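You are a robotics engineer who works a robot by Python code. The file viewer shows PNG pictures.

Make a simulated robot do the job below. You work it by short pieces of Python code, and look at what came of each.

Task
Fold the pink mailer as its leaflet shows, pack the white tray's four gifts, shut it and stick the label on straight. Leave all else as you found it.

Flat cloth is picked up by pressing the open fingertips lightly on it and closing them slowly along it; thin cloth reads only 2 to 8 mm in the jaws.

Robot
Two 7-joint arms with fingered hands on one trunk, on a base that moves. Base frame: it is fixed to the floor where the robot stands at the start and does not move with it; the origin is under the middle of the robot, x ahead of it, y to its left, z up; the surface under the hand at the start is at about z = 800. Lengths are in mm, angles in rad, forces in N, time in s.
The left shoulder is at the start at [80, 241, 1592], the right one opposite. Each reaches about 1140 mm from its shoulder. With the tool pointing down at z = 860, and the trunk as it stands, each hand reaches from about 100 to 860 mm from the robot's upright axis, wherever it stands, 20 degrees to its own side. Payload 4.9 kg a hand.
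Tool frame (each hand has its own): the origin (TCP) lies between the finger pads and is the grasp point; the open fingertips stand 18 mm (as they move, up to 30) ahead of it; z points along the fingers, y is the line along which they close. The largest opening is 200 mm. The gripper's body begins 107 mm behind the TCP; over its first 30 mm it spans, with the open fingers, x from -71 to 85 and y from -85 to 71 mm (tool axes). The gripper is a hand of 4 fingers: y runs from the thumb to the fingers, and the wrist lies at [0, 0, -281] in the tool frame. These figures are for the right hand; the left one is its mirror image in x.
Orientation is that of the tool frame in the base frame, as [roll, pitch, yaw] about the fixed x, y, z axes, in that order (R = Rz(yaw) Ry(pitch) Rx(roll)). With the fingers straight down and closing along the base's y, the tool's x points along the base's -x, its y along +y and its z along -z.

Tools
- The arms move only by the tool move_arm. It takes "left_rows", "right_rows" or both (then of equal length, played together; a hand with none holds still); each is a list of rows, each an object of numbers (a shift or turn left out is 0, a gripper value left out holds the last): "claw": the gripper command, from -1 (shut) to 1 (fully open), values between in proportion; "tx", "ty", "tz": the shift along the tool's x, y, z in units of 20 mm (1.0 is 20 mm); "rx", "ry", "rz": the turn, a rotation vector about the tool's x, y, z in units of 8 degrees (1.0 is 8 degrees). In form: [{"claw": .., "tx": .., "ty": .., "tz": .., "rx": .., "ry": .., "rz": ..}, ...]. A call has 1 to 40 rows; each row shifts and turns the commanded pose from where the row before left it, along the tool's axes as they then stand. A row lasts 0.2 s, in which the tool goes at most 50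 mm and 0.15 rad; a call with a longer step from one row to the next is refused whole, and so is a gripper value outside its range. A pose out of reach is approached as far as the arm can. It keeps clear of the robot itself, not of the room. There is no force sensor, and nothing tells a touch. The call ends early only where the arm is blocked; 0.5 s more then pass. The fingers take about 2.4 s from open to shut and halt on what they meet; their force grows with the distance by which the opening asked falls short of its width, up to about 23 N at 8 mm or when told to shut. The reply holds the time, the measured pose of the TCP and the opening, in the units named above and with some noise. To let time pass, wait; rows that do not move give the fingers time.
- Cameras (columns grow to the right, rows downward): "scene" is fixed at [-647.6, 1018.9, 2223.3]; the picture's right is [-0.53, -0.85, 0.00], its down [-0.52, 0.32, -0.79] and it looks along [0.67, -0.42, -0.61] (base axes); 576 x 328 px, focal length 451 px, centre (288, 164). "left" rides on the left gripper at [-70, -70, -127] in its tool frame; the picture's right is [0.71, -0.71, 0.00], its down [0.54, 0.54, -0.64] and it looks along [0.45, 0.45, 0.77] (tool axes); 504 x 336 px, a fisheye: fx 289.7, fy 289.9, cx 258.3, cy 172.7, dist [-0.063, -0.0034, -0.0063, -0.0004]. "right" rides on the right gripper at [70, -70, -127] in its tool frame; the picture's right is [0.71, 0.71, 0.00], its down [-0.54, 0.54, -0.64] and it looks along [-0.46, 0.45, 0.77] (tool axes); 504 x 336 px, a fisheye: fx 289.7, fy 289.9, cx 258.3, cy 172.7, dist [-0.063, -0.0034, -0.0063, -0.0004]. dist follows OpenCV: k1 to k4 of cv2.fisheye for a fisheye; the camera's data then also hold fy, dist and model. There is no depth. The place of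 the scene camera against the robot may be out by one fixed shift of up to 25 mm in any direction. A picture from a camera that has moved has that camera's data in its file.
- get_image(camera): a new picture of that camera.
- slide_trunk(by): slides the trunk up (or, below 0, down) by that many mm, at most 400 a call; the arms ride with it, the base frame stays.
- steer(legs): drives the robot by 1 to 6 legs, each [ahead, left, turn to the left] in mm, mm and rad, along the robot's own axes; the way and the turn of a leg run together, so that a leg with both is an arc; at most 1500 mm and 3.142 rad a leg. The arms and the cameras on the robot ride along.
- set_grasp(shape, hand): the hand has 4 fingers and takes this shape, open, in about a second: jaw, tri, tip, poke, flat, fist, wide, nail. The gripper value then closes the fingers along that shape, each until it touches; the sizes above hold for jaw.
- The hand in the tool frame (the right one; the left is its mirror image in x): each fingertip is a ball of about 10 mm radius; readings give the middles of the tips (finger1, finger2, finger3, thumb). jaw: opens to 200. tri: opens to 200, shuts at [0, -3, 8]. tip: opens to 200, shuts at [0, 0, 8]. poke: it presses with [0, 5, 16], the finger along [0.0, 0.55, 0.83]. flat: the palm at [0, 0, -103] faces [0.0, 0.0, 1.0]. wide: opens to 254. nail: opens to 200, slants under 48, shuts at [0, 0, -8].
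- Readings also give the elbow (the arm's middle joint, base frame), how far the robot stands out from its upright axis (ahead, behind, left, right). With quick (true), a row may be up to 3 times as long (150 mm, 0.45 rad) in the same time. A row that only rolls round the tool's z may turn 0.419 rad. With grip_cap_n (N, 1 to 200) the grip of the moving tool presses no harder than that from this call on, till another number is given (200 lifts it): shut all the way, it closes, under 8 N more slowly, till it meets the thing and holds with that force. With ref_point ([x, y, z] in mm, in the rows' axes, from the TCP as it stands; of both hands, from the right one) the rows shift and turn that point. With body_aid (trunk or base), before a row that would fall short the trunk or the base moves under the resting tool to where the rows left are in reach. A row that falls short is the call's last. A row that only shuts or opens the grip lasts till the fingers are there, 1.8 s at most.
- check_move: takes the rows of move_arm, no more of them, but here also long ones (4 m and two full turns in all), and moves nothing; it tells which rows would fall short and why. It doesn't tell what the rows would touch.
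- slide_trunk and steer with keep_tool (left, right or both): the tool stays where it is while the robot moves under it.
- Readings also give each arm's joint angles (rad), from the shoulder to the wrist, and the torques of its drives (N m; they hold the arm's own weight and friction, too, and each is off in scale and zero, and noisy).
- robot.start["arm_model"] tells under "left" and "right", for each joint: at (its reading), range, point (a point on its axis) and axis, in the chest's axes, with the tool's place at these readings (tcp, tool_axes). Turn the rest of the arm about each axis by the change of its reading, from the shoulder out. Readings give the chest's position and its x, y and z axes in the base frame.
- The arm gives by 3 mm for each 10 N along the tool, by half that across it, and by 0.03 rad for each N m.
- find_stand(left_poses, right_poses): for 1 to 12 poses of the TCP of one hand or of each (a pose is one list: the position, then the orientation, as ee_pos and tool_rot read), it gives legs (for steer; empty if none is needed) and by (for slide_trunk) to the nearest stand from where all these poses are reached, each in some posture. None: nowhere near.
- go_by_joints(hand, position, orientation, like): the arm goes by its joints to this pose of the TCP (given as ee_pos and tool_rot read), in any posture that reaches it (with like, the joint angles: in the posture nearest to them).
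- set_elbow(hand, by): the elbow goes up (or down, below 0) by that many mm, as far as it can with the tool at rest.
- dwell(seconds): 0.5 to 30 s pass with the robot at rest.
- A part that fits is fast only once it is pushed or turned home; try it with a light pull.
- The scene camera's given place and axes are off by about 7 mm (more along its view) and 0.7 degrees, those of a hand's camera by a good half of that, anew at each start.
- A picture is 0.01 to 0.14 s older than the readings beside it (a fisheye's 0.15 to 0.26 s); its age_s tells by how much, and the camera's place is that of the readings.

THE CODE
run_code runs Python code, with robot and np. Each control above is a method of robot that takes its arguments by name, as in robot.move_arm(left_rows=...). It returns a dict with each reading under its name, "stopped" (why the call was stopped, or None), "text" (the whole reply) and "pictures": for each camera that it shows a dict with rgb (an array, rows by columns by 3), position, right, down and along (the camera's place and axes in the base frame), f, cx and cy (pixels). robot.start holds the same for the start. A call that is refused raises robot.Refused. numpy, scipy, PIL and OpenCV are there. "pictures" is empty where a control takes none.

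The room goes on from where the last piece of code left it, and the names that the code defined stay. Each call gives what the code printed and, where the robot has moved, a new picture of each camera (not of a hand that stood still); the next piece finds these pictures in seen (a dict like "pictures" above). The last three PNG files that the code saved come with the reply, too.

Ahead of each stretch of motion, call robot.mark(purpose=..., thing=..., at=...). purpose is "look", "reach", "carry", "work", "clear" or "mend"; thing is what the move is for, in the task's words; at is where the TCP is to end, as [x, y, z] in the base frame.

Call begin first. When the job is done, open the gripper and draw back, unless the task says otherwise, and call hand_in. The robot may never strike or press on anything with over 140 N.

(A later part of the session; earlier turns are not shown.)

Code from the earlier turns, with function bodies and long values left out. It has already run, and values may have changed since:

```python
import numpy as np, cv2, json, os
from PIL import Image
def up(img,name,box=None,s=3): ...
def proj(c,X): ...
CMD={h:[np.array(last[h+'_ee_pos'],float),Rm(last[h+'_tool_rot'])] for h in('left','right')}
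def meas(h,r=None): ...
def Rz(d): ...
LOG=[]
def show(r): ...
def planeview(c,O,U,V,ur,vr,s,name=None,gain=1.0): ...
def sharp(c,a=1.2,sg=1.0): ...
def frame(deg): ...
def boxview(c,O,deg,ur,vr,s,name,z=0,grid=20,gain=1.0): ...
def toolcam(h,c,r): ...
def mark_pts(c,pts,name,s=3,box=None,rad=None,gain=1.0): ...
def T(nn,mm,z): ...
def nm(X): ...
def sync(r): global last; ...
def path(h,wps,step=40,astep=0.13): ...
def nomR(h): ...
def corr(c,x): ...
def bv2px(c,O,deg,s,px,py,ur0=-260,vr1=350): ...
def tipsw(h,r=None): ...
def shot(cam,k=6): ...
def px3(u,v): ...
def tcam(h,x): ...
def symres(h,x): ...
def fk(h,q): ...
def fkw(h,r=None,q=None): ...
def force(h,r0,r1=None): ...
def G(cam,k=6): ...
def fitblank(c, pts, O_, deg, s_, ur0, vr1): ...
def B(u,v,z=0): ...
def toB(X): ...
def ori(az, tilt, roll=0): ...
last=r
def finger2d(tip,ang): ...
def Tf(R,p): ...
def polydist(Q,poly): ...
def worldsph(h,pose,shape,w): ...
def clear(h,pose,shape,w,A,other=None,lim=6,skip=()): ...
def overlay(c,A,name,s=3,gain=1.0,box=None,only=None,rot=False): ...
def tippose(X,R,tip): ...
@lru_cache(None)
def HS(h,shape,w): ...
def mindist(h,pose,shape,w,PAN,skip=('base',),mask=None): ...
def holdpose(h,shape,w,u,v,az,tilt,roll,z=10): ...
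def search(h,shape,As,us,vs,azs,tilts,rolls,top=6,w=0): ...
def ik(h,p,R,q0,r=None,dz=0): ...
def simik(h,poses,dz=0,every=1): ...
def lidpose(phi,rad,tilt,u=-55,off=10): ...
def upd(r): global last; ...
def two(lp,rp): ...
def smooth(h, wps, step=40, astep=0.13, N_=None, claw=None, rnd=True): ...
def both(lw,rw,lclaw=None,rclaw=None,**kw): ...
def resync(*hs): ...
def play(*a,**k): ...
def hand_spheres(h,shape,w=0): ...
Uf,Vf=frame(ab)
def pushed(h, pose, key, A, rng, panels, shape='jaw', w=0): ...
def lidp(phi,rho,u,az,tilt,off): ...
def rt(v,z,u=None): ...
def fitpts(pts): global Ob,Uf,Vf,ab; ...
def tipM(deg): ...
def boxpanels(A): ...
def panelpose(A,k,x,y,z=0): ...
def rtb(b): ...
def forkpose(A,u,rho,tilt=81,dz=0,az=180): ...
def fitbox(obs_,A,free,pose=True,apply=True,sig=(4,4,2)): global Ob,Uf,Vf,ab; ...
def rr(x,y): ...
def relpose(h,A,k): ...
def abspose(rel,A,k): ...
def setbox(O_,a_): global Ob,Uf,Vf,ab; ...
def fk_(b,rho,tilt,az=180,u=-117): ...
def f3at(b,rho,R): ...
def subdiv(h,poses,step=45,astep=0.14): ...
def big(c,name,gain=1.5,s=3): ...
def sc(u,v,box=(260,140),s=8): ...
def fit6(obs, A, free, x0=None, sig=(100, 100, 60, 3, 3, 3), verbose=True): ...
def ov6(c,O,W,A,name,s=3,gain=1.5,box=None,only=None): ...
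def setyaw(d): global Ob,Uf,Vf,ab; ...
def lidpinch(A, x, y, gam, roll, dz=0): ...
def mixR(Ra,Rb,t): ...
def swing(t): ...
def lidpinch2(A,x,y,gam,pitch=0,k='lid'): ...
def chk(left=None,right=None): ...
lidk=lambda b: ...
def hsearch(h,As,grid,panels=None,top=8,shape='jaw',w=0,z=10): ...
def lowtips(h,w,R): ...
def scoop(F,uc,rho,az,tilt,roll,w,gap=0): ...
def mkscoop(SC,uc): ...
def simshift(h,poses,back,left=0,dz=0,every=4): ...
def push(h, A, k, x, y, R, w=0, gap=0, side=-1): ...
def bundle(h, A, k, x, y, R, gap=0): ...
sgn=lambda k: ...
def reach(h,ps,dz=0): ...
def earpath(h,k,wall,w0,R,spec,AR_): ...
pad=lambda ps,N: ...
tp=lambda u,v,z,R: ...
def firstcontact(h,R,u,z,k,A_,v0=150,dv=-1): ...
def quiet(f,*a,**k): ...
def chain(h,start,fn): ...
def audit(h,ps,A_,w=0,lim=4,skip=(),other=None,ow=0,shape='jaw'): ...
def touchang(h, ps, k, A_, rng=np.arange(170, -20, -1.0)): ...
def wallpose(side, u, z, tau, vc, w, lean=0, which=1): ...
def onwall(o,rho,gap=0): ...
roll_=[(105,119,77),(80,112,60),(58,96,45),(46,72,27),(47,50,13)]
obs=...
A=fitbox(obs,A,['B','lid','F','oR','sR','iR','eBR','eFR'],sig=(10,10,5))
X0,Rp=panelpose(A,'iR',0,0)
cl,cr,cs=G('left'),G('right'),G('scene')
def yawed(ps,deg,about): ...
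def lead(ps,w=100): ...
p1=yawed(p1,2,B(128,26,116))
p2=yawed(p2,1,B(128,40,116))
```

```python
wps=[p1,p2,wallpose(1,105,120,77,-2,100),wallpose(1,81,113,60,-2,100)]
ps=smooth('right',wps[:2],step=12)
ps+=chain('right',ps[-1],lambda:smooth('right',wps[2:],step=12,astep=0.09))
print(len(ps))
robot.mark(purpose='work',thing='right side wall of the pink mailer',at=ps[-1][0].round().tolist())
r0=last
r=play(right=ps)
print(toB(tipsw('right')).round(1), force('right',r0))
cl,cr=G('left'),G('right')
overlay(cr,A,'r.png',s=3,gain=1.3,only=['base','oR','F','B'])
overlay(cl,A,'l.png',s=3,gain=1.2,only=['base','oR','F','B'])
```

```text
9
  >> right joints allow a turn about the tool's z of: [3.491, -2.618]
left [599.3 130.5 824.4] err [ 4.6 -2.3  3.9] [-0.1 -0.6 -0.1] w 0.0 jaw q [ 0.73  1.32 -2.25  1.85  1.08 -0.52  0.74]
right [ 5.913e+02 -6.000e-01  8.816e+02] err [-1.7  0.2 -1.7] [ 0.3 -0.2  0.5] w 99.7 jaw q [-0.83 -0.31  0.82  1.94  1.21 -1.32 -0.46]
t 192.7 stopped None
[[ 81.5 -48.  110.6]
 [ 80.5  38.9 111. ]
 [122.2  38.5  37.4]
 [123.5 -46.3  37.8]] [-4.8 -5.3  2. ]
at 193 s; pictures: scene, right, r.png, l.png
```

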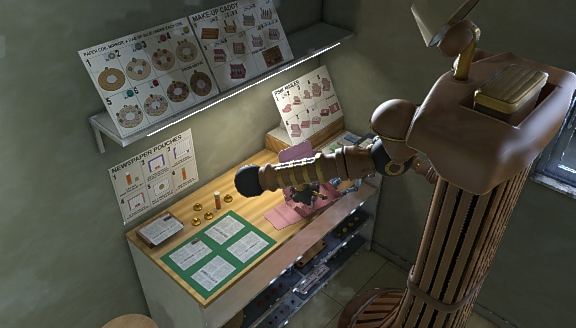

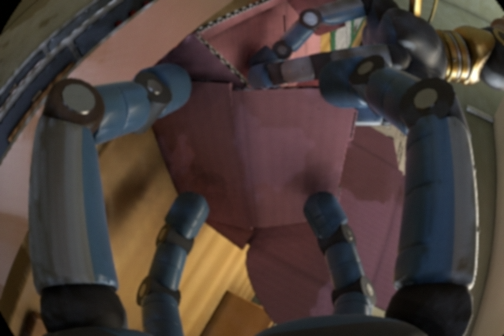

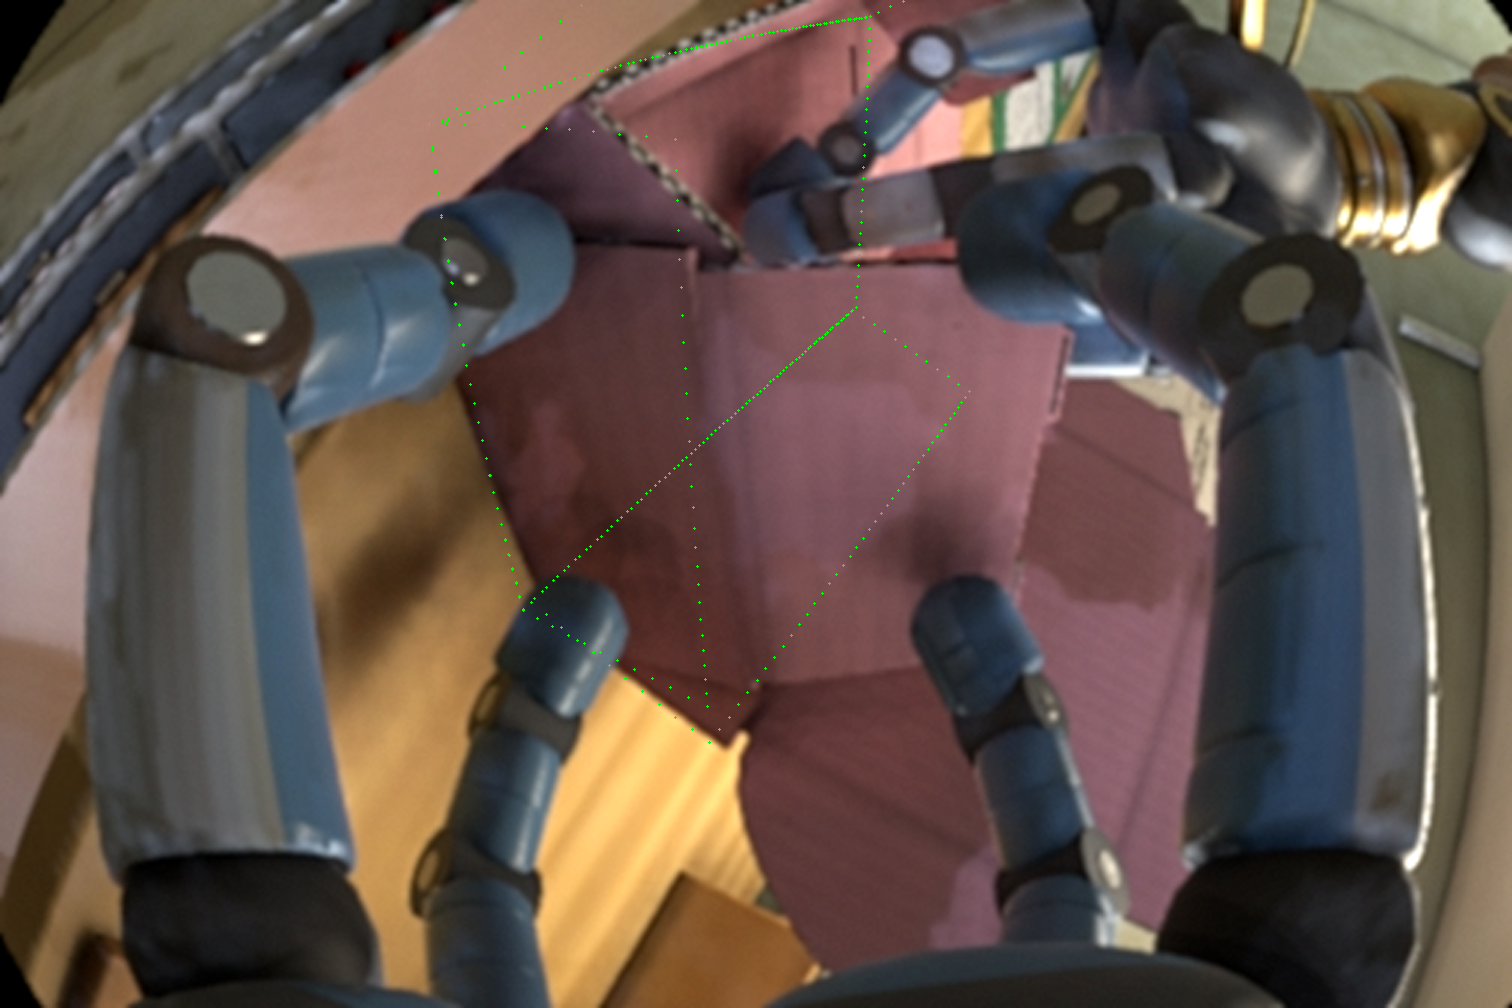

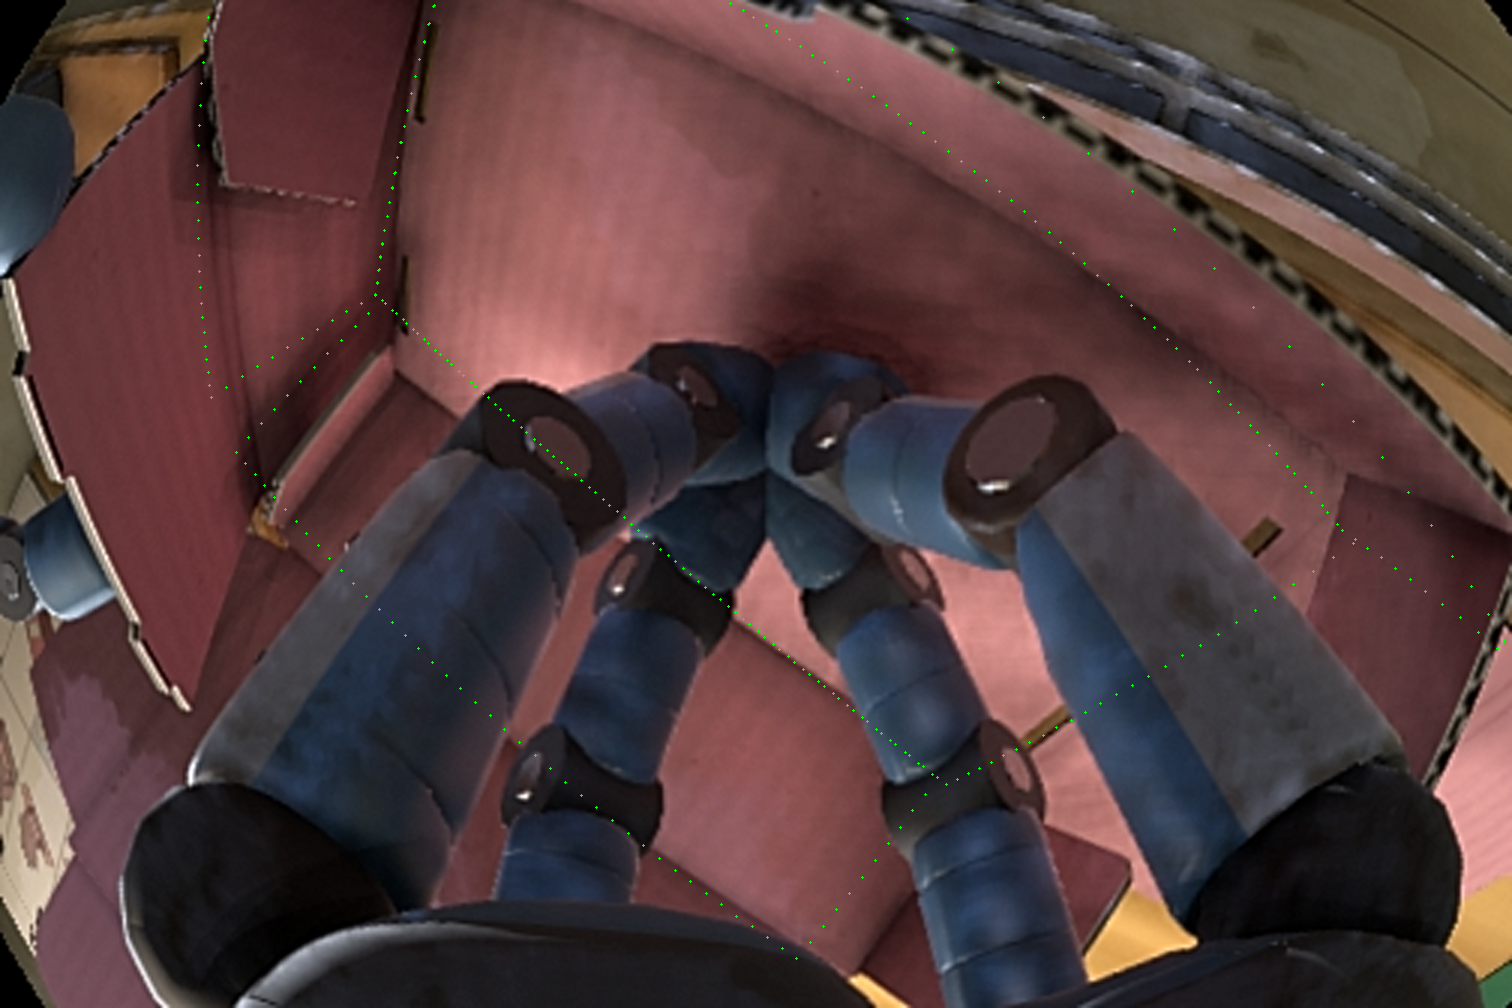

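```python
overlay(cr,None,'r.png',s=3,gain=1.5)
overlay(cl,None,'l.png',s=3,gain=1.4)
```

```text
at 193 s; pictures: r.png, l.png
```

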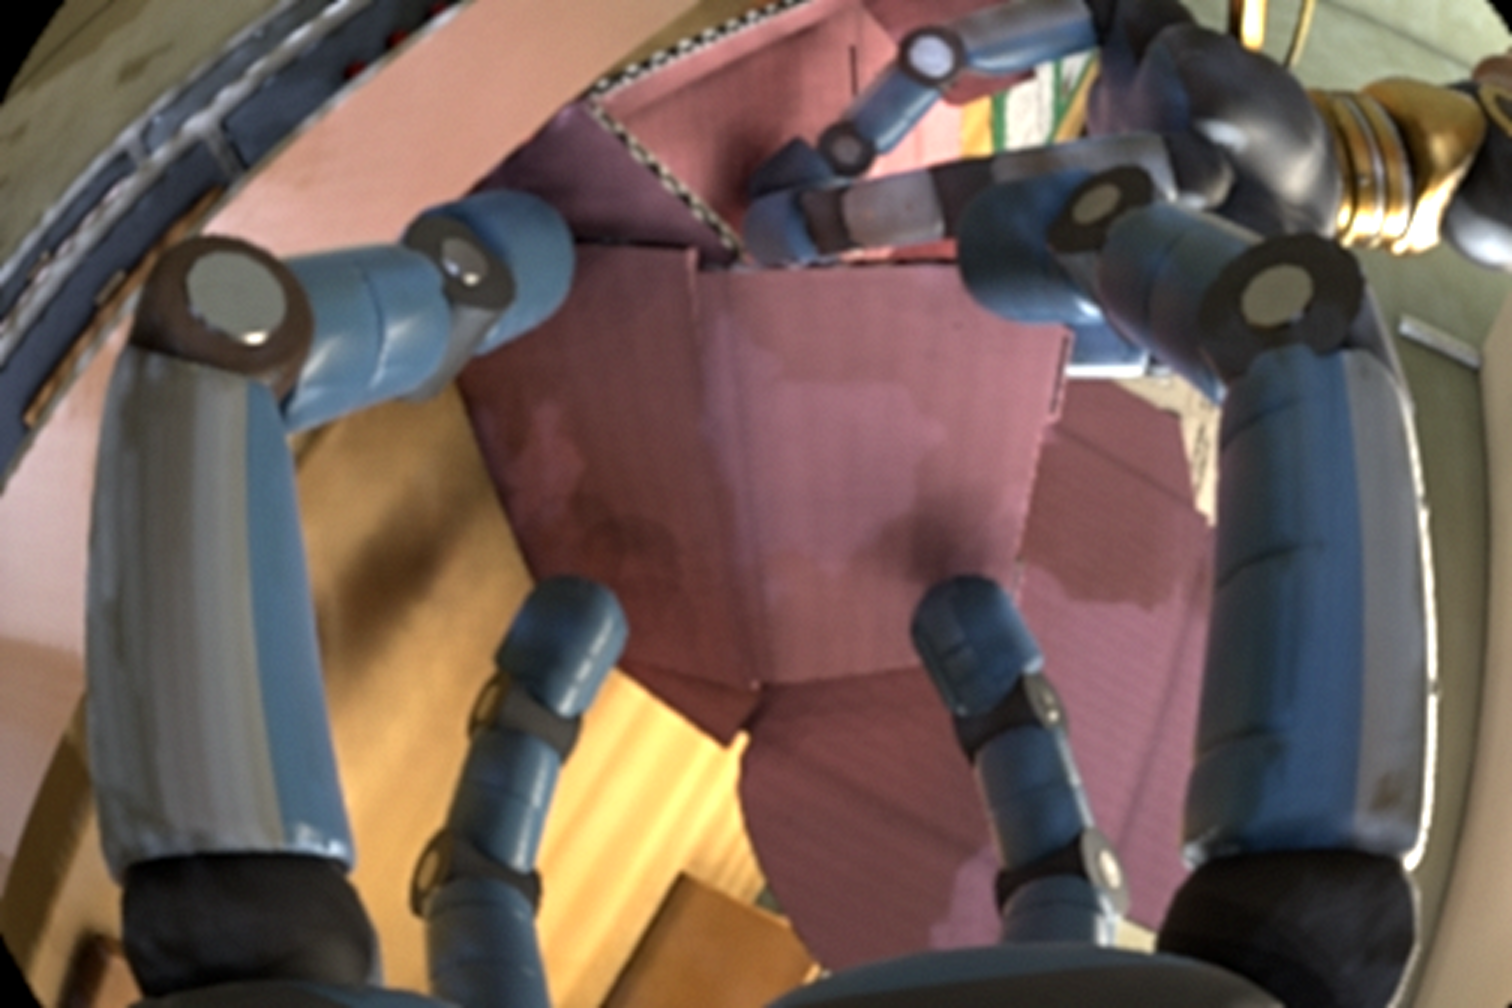

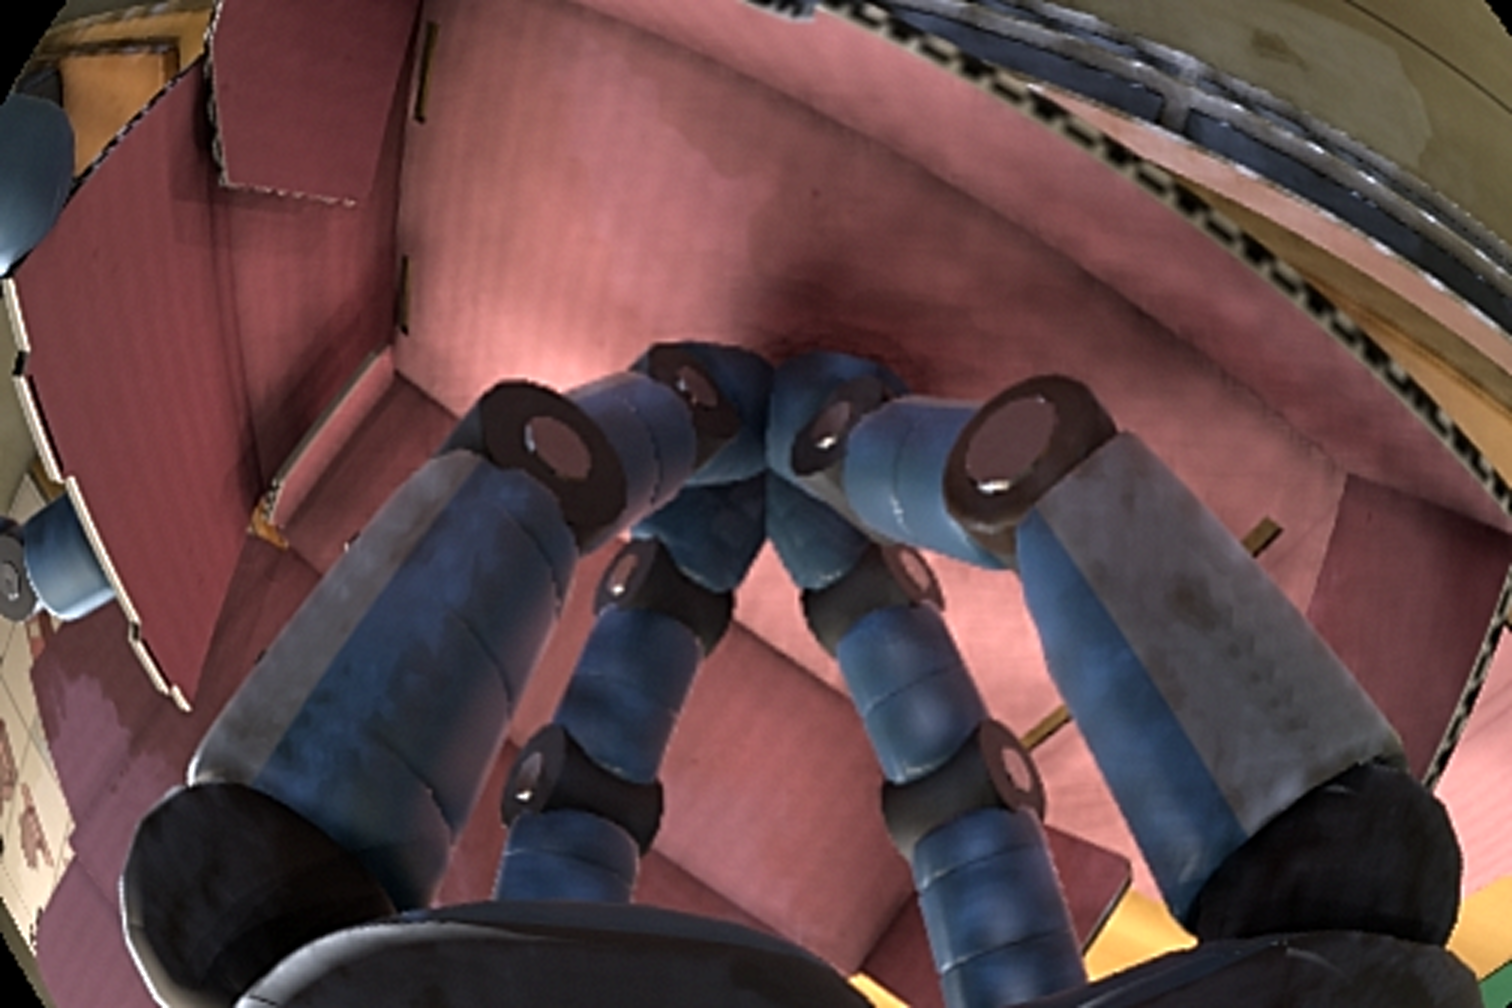

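```python
obs=[(cl,('base',106,67.5),(397,369)),(cl,('base',102.4,-49),(432,22)),(cl,('base',102.4,-21.5),(420,121)),(cl,('base',102.4,21.5),(406,256)),(cl,('base',102.4,49),(404,333)),
(cl,('base',-102.4,-49),(1275,522)),(cl,('base',-102.4,21.5),(1067,713)),(cl,('base',-106,-67.5),(1347,476)),(cl,('iR',-64,61),(190,712)),
(cr,('oR',68,62.5),(695,250)),(cr,('oR',-68,62.5),(753,688)),(cr,('B',106,63.5),(728,745)),(cr,('F',-106,63.5),(585,97)),(cr,('iR',64,0),(735,268))]
A=fitbox(obs,{**A,'oR':100},['oR','sR','iR','B','F'],sig=(10,10,8))
overlay(cr,A,'r.png',s=3,gain=1.3,only=['base','oR','sR','iR','F','B','eFR','eBR'])
overlay(cl,A,'l.png',s=3,gain=1.2,only=['base','oR','sR','iR','F','B','eFR','eBR'])
print(toB(tipsw('right')).round(1)); print(toB(tipsw('left')).round(1))
```

```text
d [-1.1  6.5  8.4] {'oR': 100.7, 'sR': 12.7, 'iR': 11.0, 'B': 60.1, 'F': 58.2} res [0.7, 0.1, 0.6, 0.5, 0.3, -0.0, 1.1, -0.0, 0.9, -0.9, -1.2, -0.1, 0.0, -1.8, -0.4, -1.4, 0.0, -0.1, -0.6, 0.3, 0.6, 0.1, 1.4, 2.3, 2.0, -1.4, 1.4, 0.4]
[616.2 -52.6 803. ] 4.64
[[ 73.7 -66.  110.6]
 [ 85.4  20.1 111. ]
 [126.6  13.6  37.4]
 [115.4 -70.6  37.8]]
[[-10.6  -7.9  17.5]
 [-14.4   3.5  18.8]
 [-25.6  -0.   12. ]
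 [-21.3 -11.7  12.3]]
at 193 s; pictures: r.png, l.png
```

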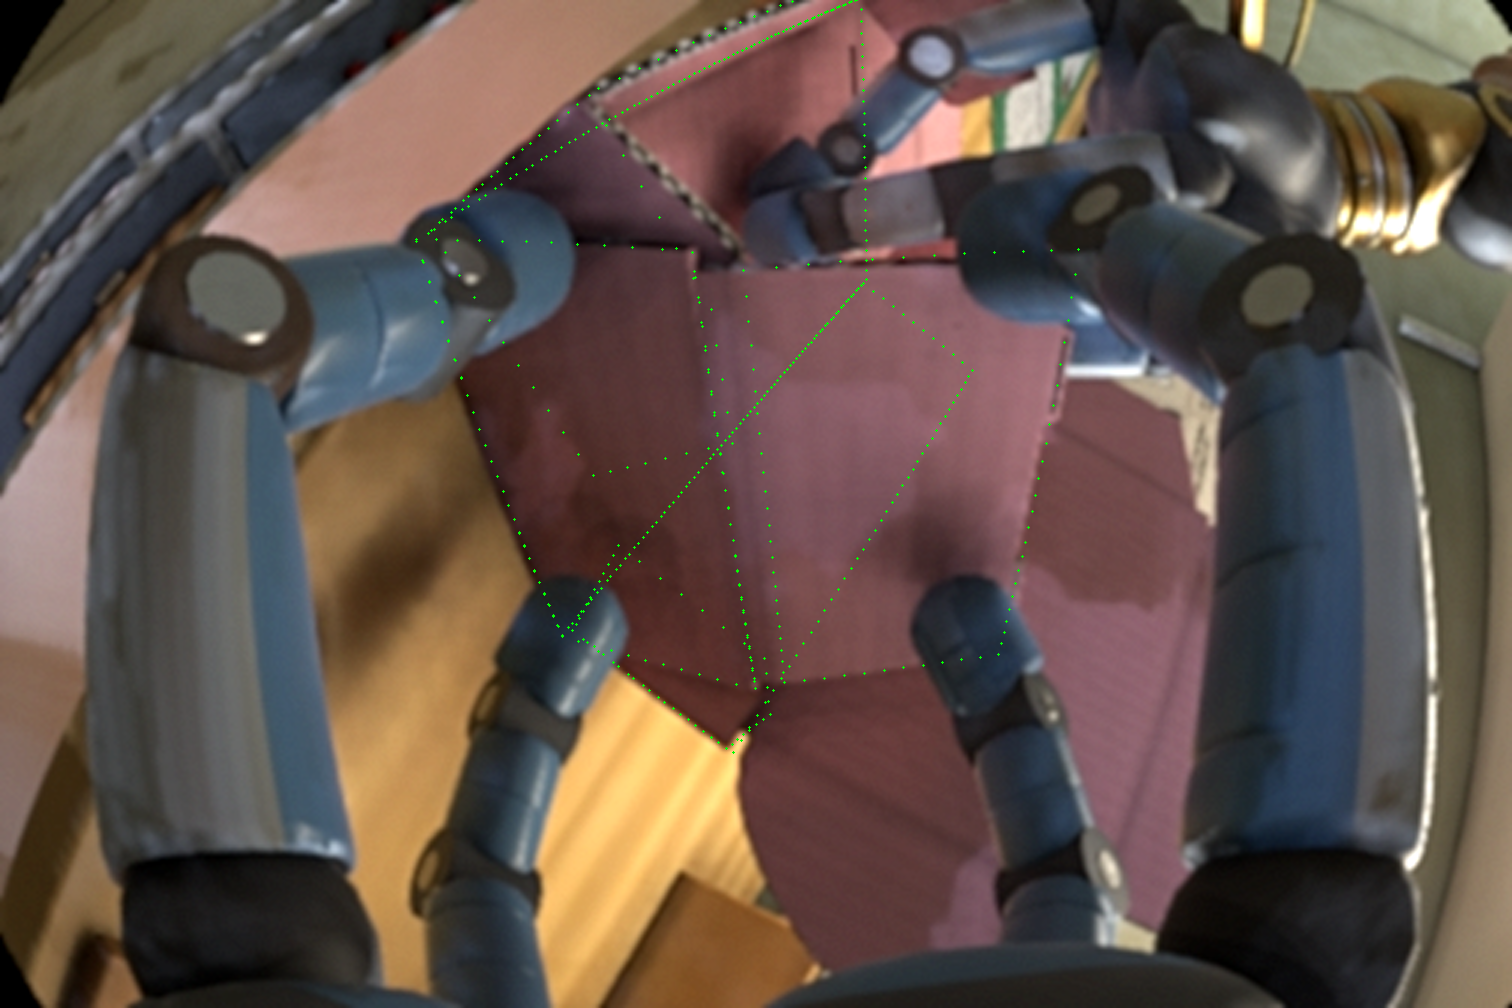

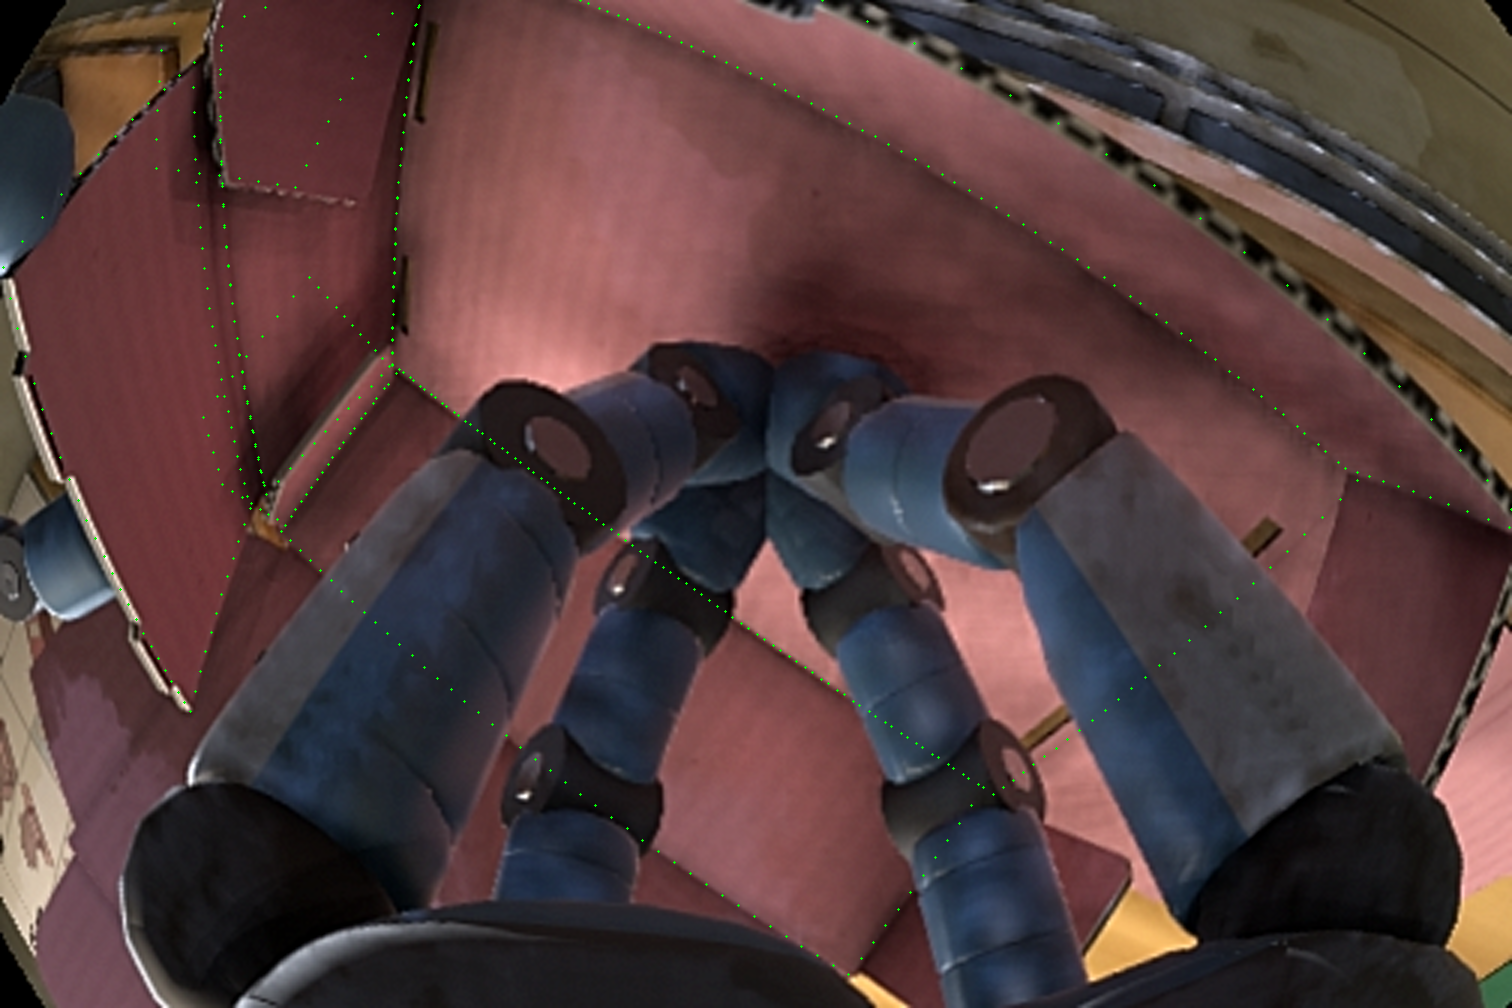

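```python
for i in range(len(LOG)-16,len(LOG)):
    r_=LOG[i]; p,R=meas('left',r_)
    print(i,r_['time'],p.round(1),np.round(r_['left_joint torques'],1),np.round(r_['left_joint angles'],2), r_['chest position'][2], r_['left_grip_width'])
```

```text
52 124.7 [641.6 226.5 984.9] [ 0.4 20.6  1.  12.8  2.   0.4  0. ] [ 0.27  0.21 -0.01  1.64  1.32 -2.01 -0.49] 1437.3 69.9
53 133.1 [474.2 228.1 929.6] [ 0.1 19.5  9.  10.1  0.4  1.1  0. ] [ 1.63  1.27 -2.48  2.24  1.63 -0.21 -0.77] 1435.9 61.3
54 136.6 [476.  226.8 929.3] [ 0.3 20.4 11.6  9.4  0.7  1.1  0.1] [ 1.42  1.15 -2.18  1.98  1.81 -0.38 -0.8 ] 1435.0 61.3
55 139.3 [453.5 103.5 822.2] [ 0.9 10.8  8.2 13.2  0.2  1.9  0. ] [ 1.58  0.79 -2.44  1.96  0.6  -0.29 -0.13] 1434.5 61.3
56 141.8 [525.7 125.8 885.7] [-0.  12.9 11.6 13.6 -0.2  2.8 -0.1] [ 1.4   0.83 -2.2   1.98  0.73 -0.4  -0.09] 1434.6 59.2
57 143.9 [565.   45.4 884.5] [ 0.4  9.9 10.5 12.8 -0.1  2.4  0.1] [ 1.28  0.63 -2.08  1.92  0.64 -0.53 -0.11] 1435.0 60.4
58 147.9 [465.6 298.9 833.7] [ 1.  25.3 12.5  6.5  1.7 -0.6  0. ] [ 1.22  1.03 -2.01  1.39  2.22 -1.06 -1.05] 1435.2 0.0
59 153.8 [463.  299.6 835. ] [-0.5 21.2 11.5  7.2  1.8 -0.5  0.3] [ 1.44  1.08 -2.19  1.64  2.16 -0.96 -1.03] 1437.0 0.0
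60 161.9 [547.8 219.8 857.2] [-0.2 21.3 12.1  7.9  1.6 -0.2  0.1] [ 1.22  1.05 -2.1   1.64  2.13 -0.84 -0.86] 1434.5 0.0
61 165.4 [654.3 226.6 855.8] [-2.6 23.6 11.1 12.3  3.1 -1.8 -0.1] [ 0.92  1.   -1.87  1.26  2.24 -1.06 -0.72] 1435.9 0.0
62 170.1 [596.1 131.2 825.5] [ 0.4 22.5  7.1  2.1  0.  -0.6  0.1] [ 0.72  1.32 -2.25  1.85  1.1  -0.52  0.74] 1436.6 0.0
63 179.4 [596.2 131.2 825.4] [-0.2 22.4  7.2  0.5 -0.2 -0.5 -0. ] [ 0.73  1.32 -2.25  1.86  1.09 -0.53  0.74] 1435.4 0.0
64 184.9 [596.3 131.2 825.3] [-0.3 21.3  7.4  1.5 -0.3 -0.4  0. ] [ 0.73  1.32 -2.25  1.86  1.1  -0.52  0.74] 1435.9 0.0
65 188.4 [596.4 131.1 825.3] [ 0.5 22.5  7.4  1.4  0.  -0.4 -0. ] [ 0.72  1.32 -2.25  1.86  1.1  -0.52  0.74] 1436.0 0.0
66 190.4 [598.5 129.5 824.8] [ 1.  21.6  3.4  4.   0.7 -1.6  0. ] [ 0.73  1.32 -2.25  1.85  1.09 -0.52  0.74] 1435.7 0.0
67 192.7 [599.3 130.5 824.4] [ 0.3 21.5  3.9  5.   0.9 -1.4  0.2] [ 0.73  1.32 -2.25  1.85  1.08 -0.52  0.74] 1435.9 0.0
at 193 s; pictures: none, as the robot has not moved
```

```python
Wm=np.array([Uf,Vf,[0,0,1]])
for i in (63,64,65,66,67):
    print(i,(Wm@force('left',LOG[62],LOG[i])).round(1), toB(tipsw('left',LOG[i])).round(1).tolist())
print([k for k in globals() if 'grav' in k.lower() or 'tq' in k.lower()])
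print(LOG[66]['text'][-600:])
```

```text
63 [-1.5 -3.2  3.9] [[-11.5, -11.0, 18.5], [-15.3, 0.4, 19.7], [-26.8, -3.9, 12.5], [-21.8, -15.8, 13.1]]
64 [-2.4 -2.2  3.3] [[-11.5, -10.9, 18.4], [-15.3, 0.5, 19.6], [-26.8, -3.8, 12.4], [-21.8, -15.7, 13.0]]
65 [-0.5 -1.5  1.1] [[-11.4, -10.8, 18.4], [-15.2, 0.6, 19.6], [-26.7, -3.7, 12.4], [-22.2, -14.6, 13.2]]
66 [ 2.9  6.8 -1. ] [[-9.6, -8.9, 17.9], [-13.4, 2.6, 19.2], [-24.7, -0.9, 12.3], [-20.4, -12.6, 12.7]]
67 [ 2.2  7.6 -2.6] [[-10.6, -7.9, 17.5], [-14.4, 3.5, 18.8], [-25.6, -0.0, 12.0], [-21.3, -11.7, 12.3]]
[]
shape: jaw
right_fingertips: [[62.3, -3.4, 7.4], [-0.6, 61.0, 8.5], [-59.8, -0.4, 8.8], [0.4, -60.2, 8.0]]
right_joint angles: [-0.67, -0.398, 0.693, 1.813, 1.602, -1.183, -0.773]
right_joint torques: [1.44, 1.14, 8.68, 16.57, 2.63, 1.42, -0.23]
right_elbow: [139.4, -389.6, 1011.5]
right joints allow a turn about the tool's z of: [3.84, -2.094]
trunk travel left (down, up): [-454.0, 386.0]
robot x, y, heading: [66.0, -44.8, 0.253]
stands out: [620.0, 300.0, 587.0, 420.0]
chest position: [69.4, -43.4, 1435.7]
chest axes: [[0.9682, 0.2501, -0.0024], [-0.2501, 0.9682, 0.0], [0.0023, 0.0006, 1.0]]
at 193 s; pictures: none, as the robot has not moved
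```

```python
def avg(cam,k=4):
    cs_=[G(cam) for _ in range(k)]; c=dict(cs_[-1]); c['rgb']=np.mean([x['rgb'].astype(float) for x in cs_],0).astype(np.uint8); return c
cl=avg('left'); cr=avg('right')
def zoom(c,name,box,s,gain=1.5,pts=None):
    im=np.clip(sharp(c,.7)['rgb']*float(gain),0,255).astype(np.uint8)[box[1]:box[3],box[0]:box[2]]
    im=cv2.resize(im,None,fx=s,fy=s,interpolation=cv2.INTER_CUBIC)
    for X in (pts if pts is not None else []):
        q=(proj(c,X)-box[:2]+.5)*s-.5; rr=10/np.linalg.norm(X-c['position'])*c['f']*s
        if np.abs(q).max()<5000: cv2.circle(im,(int(q[0]),int(q[1])),int(rr),(0,255,0),1)
    Image.fromarray(im).save(name)
zoom(cl,'l.png',(0,0,140,250),5,1.6,tipsw('right'))
zoom(cr,'r.png',(120,40,420,260),5,1.6,tipsw('right'))
```

```text
at 193 s; pictures: l.png, r.png
```

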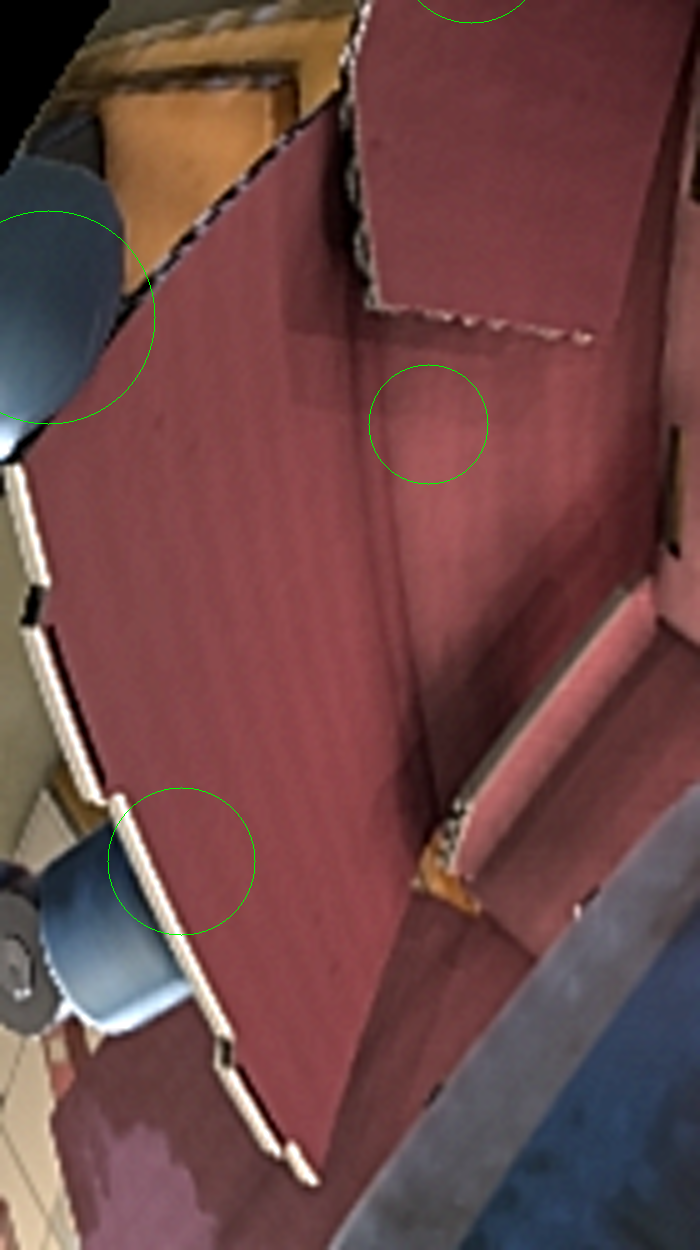

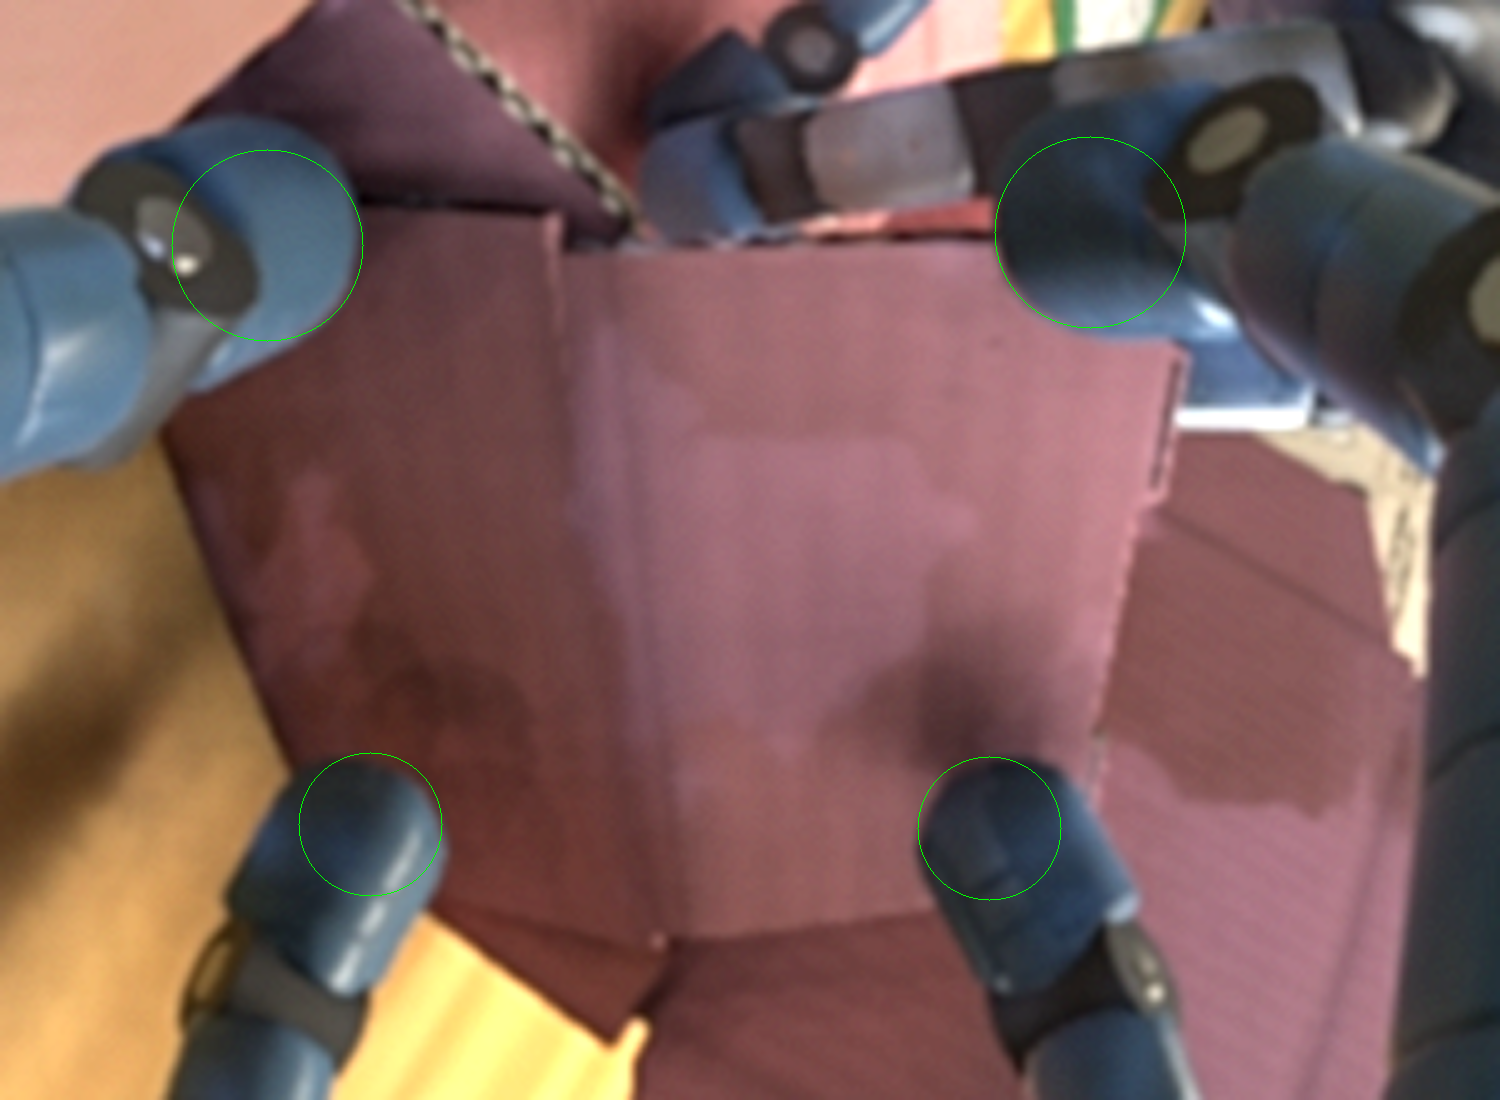

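```python
p0=tuple(CMD['right']); print(lead(p0))
f2=B(*lead(p0)[1])
pa=yawed((p0[0]-5*Vf,p0[1]),3,f2)
pb=yawed((p0[0]-6*Vf+3*Uf,p0[1]),10,f2)
pc=yawed(wallpose(1,112,117,70,-27,100),4,B(112,15,117))
for q in(pa,pb,pc): print(lead(q).tolist(), clear('right',q,'jaw',100,A,other=('left',CMD['left'],'jaw',0),lim=6,skip=('iR','sR')))
ps=subdiv('right',[pa,pa,pb])
ps+=chain('right',ps[-1],lambda:smooth('right',[pc],step=14,astep=0.09))
robot.mark(purpose='mend',thing='right side wall of the pink mailer',at=ps[-1][0].round().tolist())
r=play(right=ps)
print(toB(tipsw('right')).round(1)); print(toB(tipsw('left')).round(1), Wm@force('left',LOG[62]))
cl,cr=G('left'),G('right')
overlay(cr,A,'r.png',s=3,gain=1.3,only=['base','F','B'])
overlay(cl,A,'l.png',s=3,gain=1.2,only=['base','F','B'])
```

```text
[[ 73.7 -62.5 113. ]
 [ 86.2  21.5 113. ]
 [128.1  15.3  39.5]
 [115.7 -68.7  39.5]]
[[78.4, -68.0, 113.0], [86.4, 16.5, 113.0], [128.7, 12.5, 39.5], [120.6, -72.0, 39.5]] [('eFR', 'thtip', 1)]
[[92.5, -68.7, 113.0], [90.2, 16.1, 113.0], [132.6, 17.2, 39.5], [134.9, -67.6, 39.5]] []
[[117.9, -69.2, 117.0], [112.0, 15.4, 117.0], [140.9, 17.4, 37.3], [146.8, -67.2, 37.3]] []
  >> right joints allow a turn about the tool's z of: [3.665, -2.269]
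left [598.8 130.5 824.4] err [ 4.1 -2.3  3.9] [-0.1 -0.3 -0.2] w 0.0 jaw q [ 0.73  1.32 -2.25  1.86  1.08 -0.52  0.75]
right [596.1 -28.8 881. ] err [ 1.5  1.1 -1.9] [ 0.4 -0.1  0.1] w 100.3 jaw q [-0.84 -0.13  1.05  1.7   1.35 -1.69 -0.76]
t 194.4 stopped None
[[117.6 -66.5 116. ]
 [112.6  15.9 115.4]
 [138.9  18.7  35.1]
 [145.7 -65.9  35.4]]
[[-10.6  -8.5  17.5]
 [-14.4   3.   18.8]
 [-25.7  -0.6  11.9]
 [-21.4 -12.2  12.3]] [ 1.55986871  4.38825815 -0.3       ]
at 194 s; pictures: scene, right, r.png, l.png
```

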